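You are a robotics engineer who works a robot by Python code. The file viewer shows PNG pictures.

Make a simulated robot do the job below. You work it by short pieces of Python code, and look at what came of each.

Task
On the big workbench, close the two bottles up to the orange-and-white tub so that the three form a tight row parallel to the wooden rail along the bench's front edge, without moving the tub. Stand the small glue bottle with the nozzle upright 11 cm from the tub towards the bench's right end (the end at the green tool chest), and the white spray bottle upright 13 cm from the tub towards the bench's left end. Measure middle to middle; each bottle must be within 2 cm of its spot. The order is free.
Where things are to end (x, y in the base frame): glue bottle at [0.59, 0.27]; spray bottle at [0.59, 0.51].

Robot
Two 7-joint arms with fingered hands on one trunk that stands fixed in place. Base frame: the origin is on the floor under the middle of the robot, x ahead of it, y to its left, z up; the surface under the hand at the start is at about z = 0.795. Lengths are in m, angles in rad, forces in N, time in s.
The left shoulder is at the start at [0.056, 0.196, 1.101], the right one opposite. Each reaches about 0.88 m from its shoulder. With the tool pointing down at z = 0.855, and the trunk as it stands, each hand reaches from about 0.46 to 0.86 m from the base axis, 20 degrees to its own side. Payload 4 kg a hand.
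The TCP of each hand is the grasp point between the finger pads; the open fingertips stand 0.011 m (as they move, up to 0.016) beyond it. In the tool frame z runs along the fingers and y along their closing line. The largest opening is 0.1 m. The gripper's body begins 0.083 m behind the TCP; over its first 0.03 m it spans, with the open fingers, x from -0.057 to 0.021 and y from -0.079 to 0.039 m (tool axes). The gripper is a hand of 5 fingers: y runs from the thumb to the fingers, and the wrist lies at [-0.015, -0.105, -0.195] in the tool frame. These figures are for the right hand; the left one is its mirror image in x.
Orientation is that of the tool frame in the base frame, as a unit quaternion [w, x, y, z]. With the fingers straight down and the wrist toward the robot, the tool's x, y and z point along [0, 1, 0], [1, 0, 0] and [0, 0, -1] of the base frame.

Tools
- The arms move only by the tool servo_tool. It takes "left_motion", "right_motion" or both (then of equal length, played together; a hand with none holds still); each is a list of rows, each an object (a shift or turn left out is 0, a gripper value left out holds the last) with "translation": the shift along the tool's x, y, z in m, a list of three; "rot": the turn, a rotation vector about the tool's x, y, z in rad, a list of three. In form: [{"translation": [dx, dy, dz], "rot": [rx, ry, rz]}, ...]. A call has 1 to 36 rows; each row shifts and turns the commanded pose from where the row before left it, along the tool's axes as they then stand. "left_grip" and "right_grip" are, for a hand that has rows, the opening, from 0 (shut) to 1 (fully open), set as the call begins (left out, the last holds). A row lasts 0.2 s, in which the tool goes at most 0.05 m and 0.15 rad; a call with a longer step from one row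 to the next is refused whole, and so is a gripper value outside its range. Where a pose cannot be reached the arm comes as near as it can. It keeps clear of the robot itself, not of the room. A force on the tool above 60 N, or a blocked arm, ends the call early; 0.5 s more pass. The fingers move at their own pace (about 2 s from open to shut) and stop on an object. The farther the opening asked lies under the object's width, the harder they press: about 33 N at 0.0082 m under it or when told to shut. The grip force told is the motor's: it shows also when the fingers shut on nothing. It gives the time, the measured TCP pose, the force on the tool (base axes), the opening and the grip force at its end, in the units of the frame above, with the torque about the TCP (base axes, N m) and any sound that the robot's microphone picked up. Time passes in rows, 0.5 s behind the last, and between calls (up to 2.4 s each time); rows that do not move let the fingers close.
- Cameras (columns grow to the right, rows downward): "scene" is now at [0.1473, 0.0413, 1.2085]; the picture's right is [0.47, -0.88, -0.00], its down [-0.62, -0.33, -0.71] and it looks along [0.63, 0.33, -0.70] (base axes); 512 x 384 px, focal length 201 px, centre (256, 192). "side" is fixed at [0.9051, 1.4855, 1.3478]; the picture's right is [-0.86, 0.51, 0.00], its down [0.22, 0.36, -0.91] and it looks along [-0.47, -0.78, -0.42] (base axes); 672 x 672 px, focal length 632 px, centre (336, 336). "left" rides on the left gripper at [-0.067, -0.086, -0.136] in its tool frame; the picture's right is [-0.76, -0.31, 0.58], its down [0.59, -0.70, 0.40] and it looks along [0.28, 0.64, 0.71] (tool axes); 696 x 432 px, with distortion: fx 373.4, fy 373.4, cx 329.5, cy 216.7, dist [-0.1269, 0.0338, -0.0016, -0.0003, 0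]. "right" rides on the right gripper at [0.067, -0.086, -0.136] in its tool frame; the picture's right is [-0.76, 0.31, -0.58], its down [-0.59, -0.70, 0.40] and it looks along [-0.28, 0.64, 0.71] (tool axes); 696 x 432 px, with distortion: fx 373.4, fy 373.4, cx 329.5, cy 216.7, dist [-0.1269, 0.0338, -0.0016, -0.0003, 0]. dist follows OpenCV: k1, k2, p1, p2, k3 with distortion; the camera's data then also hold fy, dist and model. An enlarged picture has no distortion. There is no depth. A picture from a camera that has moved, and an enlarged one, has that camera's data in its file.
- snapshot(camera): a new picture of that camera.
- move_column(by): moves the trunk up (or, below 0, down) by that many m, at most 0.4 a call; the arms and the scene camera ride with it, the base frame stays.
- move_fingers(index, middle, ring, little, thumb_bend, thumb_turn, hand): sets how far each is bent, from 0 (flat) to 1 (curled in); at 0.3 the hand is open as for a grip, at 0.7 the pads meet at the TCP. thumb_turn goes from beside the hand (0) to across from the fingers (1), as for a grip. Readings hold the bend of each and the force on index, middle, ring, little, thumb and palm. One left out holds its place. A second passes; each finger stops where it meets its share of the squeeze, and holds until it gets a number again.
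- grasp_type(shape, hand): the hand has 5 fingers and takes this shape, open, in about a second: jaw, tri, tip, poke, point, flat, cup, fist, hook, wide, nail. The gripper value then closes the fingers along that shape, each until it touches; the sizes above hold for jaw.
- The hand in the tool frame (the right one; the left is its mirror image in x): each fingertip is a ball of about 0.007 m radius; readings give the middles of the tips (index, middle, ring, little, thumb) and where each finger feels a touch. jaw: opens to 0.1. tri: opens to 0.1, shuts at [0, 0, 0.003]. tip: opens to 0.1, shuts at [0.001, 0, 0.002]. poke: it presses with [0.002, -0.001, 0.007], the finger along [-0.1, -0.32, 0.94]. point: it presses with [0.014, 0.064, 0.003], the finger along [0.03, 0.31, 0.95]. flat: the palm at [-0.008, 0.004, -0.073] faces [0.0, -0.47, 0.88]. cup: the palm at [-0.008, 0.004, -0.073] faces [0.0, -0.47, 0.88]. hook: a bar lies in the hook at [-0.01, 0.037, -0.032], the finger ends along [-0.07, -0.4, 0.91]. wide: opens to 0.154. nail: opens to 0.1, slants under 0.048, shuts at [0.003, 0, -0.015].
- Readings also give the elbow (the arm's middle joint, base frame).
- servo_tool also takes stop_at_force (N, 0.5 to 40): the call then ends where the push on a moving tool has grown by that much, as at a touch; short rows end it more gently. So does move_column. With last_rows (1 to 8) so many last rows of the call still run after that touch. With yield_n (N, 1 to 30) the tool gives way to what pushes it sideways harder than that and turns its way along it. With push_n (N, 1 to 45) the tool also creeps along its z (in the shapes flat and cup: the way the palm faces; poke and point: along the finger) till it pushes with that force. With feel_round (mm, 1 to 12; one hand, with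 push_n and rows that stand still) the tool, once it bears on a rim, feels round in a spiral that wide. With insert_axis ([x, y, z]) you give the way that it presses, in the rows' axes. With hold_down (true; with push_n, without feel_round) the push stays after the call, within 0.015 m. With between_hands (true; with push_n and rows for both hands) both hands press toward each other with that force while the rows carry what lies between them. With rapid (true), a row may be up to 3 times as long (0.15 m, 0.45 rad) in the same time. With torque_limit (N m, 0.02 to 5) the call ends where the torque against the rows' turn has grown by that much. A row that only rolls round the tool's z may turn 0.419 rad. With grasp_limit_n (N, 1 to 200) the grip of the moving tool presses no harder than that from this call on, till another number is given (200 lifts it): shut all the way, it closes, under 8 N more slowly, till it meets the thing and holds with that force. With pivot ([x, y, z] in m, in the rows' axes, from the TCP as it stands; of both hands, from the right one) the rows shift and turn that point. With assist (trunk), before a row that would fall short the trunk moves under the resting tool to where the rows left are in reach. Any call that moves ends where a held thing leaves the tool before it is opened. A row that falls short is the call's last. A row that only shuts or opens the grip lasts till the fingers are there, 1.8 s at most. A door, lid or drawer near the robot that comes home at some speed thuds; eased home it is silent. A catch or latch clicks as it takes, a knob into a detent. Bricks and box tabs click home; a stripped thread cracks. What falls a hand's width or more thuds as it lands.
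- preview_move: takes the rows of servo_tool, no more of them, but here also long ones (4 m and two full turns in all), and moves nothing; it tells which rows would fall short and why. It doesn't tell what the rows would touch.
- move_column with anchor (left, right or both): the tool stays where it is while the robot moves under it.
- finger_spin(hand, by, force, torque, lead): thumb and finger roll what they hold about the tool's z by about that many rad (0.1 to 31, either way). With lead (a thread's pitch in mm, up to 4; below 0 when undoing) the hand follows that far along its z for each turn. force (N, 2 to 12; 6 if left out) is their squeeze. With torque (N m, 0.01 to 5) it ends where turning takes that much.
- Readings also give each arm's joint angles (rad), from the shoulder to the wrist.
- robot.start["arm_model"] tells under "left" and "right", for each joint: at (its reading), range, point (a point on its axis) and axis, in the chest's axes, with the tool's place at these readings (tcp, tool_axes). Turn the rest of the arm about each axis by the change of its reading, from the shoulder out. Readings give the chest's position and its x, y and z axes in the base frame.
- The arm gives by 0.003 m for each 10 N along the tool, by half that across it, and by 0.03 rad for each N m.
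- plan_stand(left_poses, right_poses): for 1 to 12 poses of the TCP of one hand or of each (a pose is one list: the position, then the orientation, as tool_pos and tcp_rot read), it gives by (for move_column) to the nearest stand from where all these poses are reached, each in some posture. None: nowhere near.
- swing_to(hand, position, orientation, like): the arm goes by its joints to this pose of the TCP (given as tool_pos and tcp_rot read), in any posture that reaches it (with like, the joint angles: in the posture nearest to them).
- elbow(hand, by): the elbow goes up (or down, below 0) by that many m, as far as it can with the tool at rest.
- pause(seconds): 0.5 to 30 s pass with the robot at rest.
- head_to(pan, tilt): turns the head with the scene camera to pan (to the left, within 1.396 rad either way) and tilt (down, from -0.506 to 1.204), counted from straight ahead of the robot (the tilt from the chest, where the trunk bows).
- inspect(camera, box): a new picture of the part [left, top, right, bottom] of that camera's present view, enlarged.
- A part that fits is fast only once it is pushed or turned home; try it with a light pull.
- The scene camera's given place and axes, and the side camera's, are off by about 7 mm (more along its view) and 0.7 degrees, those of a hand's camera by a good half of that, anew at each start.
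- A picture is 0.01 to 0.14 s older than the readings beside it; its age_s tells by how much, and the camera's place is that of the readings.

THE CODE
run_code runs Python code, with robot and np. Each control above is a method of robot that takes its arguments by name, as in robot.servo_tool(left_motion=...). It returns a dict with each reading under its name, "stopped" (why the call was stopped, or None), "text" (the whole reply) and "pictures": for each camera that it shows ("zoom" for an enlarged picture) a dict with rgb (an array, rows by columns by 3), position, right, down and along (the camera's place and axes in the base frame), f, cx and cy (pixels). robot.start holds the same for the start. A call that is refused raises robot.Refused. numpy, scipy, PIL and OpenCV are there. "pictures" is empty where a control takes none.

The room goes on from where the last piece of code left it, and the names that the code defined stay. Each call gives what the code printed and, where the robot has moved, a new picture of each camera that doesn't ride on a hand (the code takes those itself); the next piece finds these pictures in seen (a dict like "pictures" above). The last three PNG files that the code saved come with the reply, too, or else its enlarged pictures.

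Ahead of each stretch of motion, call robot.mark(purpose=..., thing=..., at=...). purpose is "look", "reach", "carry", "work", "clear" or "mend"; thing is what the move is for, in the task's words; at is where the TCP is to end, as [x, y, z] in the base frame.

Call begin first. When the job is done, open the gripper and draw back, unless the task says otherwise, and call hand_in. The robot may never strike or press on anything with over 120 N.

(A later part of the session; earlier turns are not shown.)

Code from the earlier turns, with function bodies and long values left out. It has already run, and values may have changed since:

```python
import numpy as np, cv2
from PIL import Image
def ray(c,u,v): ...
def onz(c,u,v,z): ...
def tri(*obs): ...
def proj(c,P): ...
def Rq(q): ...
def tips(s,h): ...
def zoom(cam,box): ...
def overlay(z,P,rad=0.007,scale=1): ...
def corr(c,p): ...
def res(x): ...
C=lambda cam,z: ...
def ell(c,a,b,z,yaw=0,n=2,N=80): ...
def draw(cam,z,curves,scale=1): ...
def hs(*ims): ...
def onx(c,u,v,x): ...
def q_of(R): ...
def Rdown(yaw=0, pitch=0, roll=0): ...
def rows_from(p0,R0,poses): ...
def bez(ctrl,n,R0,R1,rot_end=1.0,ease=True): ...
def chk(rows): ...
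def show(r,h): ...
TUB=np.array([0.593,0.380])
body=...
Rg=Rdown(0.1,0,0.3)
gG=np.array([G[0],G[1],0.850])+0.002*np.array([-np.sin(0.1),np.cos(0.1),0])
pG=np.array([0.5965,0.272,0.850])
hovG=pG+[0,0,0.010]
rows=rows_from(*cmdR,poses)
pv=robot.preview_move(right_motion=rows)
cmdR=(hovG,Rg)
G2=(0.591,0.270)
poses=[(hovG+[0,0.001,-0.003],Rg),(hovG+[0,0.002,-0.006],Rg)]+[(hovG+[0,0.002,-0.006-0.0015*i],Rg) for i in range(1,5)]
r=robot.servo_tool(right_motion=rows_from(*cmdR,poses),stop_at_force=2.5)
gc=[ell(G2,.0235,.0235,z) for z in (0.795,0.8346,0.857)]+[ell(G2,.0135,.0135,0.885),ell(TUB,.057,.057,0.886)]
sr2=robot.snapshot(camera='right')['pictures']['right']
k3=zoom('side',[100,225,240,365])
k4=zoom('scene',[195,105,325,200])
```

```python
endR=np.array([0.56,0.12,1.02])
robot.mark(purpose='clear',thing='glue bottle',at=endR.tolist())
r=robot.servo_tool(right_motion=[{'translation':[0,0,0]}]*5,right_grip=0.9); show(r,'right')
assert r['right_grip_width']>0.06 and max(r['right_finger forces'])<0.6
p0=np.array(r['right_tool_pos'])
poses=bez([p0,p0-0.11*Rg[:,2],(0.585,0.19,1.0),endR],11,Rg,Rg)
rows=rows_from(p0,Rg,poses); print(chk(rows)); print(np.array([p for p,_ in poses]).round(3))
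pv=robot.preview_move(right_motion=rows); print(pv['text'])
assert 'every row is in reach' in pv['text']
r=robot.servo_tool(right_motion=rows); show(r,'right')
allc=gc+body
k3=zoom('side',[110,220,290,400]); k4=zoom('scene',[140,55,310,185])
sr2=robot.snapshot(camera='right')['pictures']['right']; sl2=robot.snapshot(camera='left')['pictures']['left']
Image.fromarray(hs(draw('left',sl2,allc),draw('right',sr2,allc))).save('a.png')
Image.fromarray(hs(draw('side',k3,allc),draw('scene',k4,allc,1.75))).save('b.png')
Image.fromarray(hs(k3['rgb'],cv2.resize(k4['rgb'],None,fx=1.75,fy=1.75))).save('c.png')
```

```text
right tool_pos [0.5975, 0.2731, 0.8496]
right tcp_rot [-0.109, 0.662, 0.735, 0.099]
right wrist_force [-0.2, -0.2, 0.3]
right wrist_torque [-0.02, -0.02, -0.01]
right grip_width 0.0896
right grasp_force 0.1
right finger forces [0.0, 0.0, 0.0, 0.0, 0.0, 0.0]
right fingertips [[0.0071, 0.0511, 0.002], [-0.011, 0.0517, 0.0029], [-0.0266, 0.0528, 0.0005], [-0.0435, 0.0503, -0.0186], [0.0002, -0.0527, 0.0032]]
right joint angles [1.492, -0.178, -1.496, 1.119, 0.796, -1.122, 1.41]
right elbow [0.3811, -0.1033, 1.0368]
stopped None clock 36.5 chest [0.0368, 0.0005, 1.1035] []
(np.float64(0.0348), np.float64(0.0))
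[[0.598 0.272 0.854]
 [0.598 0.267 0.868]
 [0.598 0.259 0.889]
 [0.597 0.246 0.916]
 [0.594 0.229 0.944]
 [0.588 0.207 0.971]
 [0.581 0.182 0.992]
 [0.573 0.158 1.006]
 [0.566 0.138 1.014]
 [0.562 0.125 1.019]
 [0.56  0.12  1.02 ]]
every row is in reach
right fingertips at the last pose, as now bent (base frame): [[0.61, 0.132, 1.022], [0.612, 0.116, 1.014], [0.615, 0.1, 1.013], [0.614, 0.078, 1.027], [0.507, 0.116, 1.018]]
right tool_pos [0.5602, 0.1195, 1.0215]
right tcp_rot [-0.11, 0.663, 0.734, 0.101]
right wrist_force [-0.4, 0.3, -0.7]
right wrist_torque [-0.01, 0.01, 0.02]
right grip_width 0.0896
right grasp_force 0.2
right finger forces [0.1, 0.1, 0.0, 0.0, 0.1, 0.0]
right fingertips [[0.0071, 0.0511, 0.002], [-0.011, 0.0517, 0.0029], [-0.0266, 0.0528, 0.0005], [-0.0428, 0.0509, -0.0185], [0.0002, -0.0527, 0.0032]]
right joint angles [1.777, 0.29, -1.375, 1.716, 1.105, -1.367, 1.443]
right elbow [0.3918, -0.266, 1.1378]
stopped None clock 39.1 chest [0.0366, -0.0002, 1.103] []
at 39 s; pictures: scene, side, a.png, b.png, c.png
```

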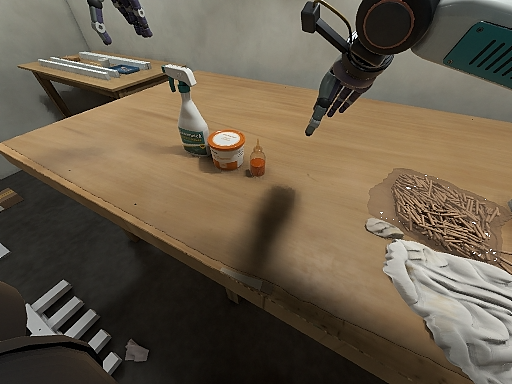

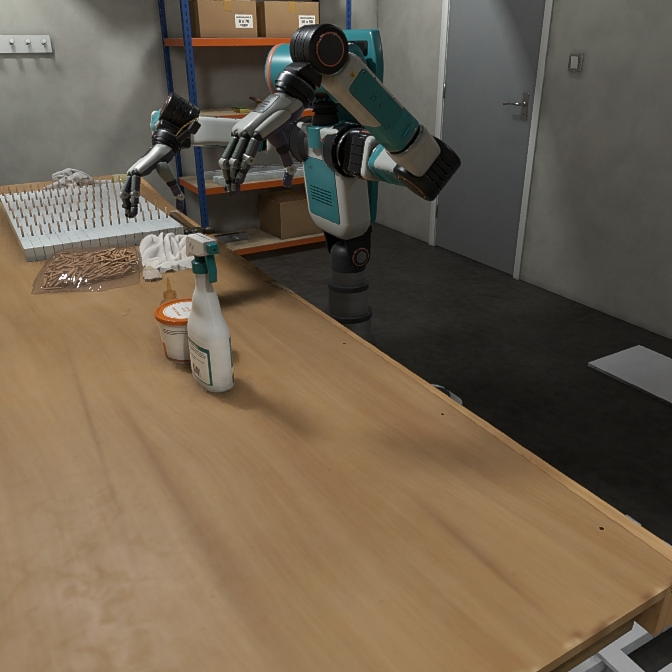

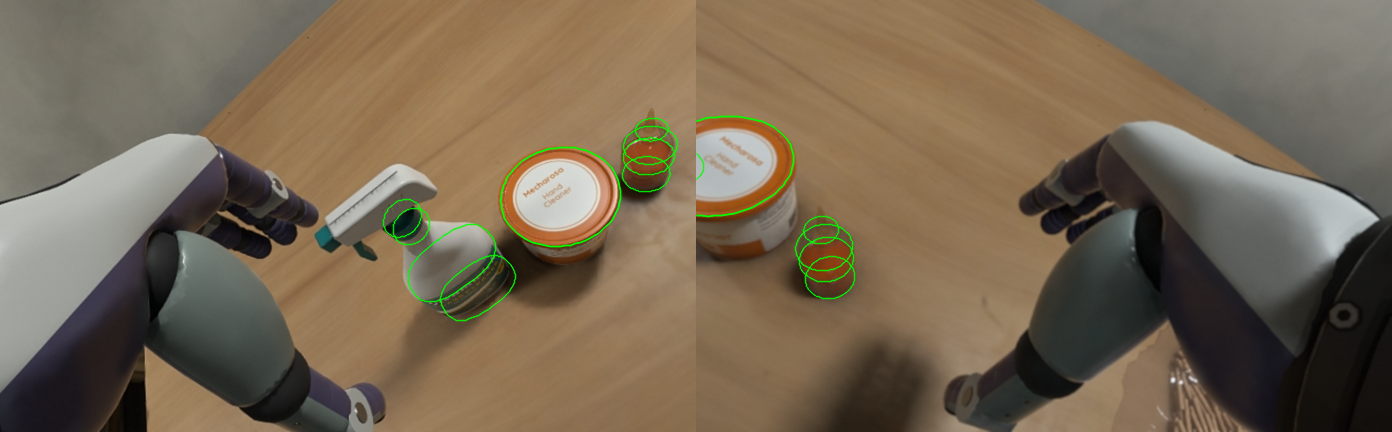

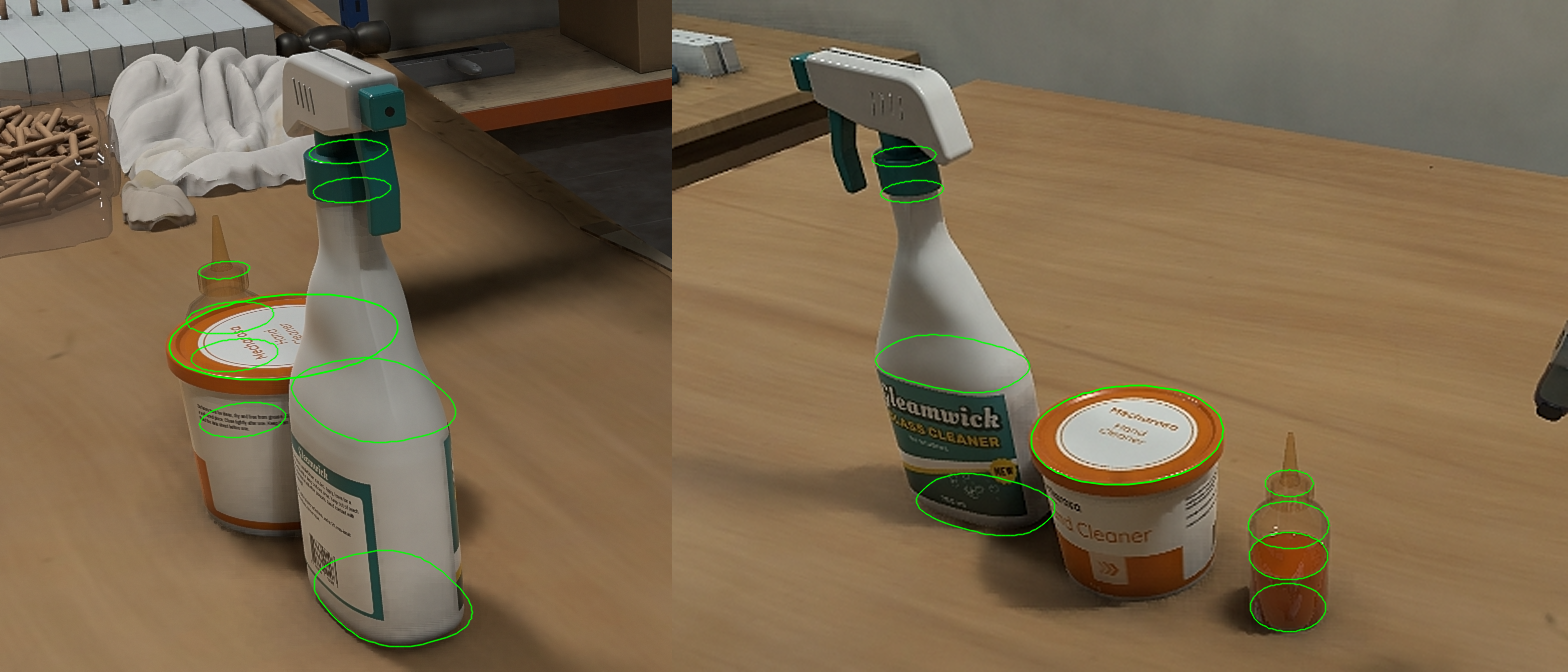

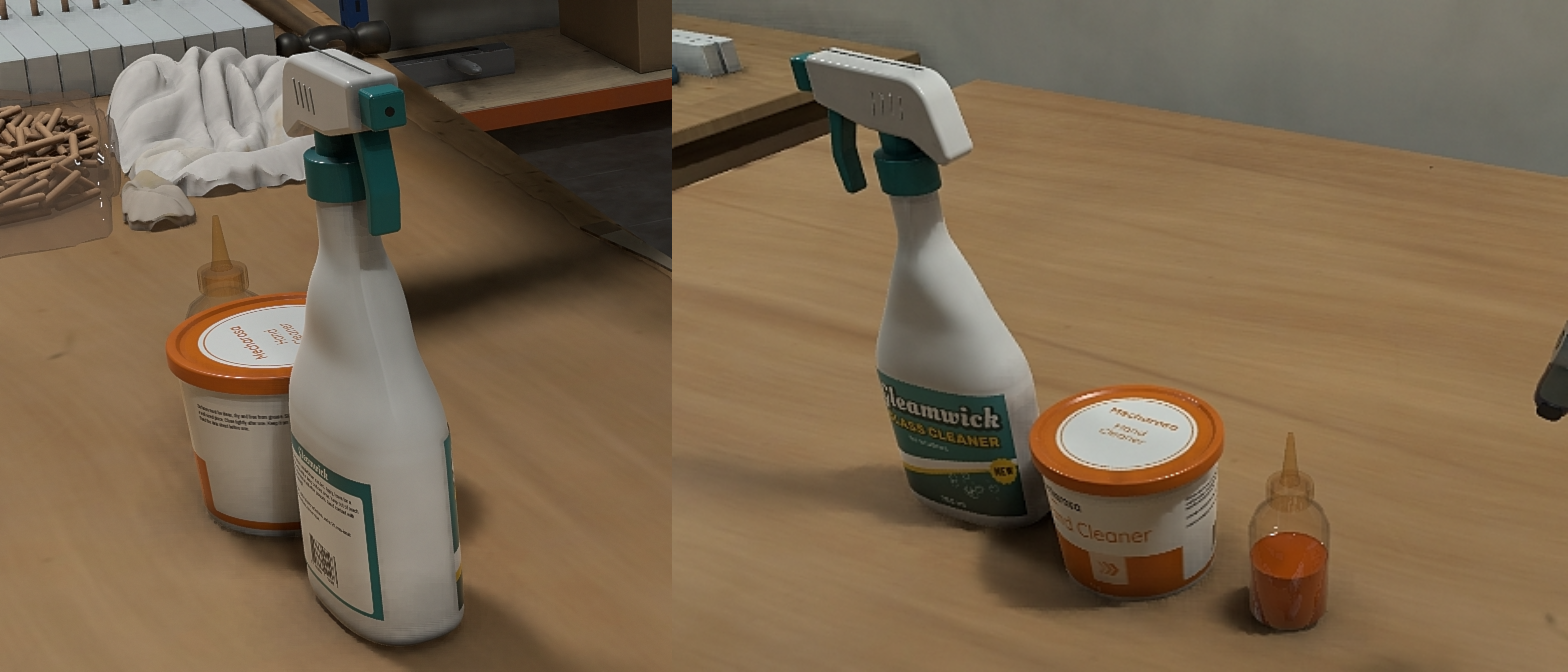

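```python
A=C('scene',k4);B=C('side',k3)
print('glue tip',tri((A,(1290-672)/1.75,433/1.75),(B,215,216),(C('left',sl2),652,110)))
print('spray collar',tri((A,(908-672)/1.75,172/1.75),(B,343,172)))
print('tub lid',onz(A,(1128-672)/1.75,436/1.75,0.8858).round(4))
sn=robot.snapshot(camera='side')['pictures']['side']
print('rail',[onz(C('side',sn),u,v,0.797).round(3) for u,v in ((300,297),(450,401),(640,532))])
print('screws',[onz(C('side',sn),u,v,0.795).round(3) for u,v in ((344,343),(442,414),(601,528))])
```

```text
glue tip (array([0.592 , 0.2702, 0.9159]), [0.0003, 0.0005, 0.0005])
spray collar (array([0.5953, 0.5122, 1.011 ]), [0.0007, 0.0007])
tub lid [0.5892 0.3771 0.8858]
rail [array([0.274, 0.23 , 0.797]), array([0.279, 0.788, 0.797]), array([0.281, 1.153, 0.797])]
screws [array([0.313, 0.498, 0.795]), array([0.314, 0.811, 0.795]), array([0.314, 1.122, 0.795])]
at 39 s; pictures: none, as the robot has not moved
```

Request:
hand_in()

```text
Handed in.
```

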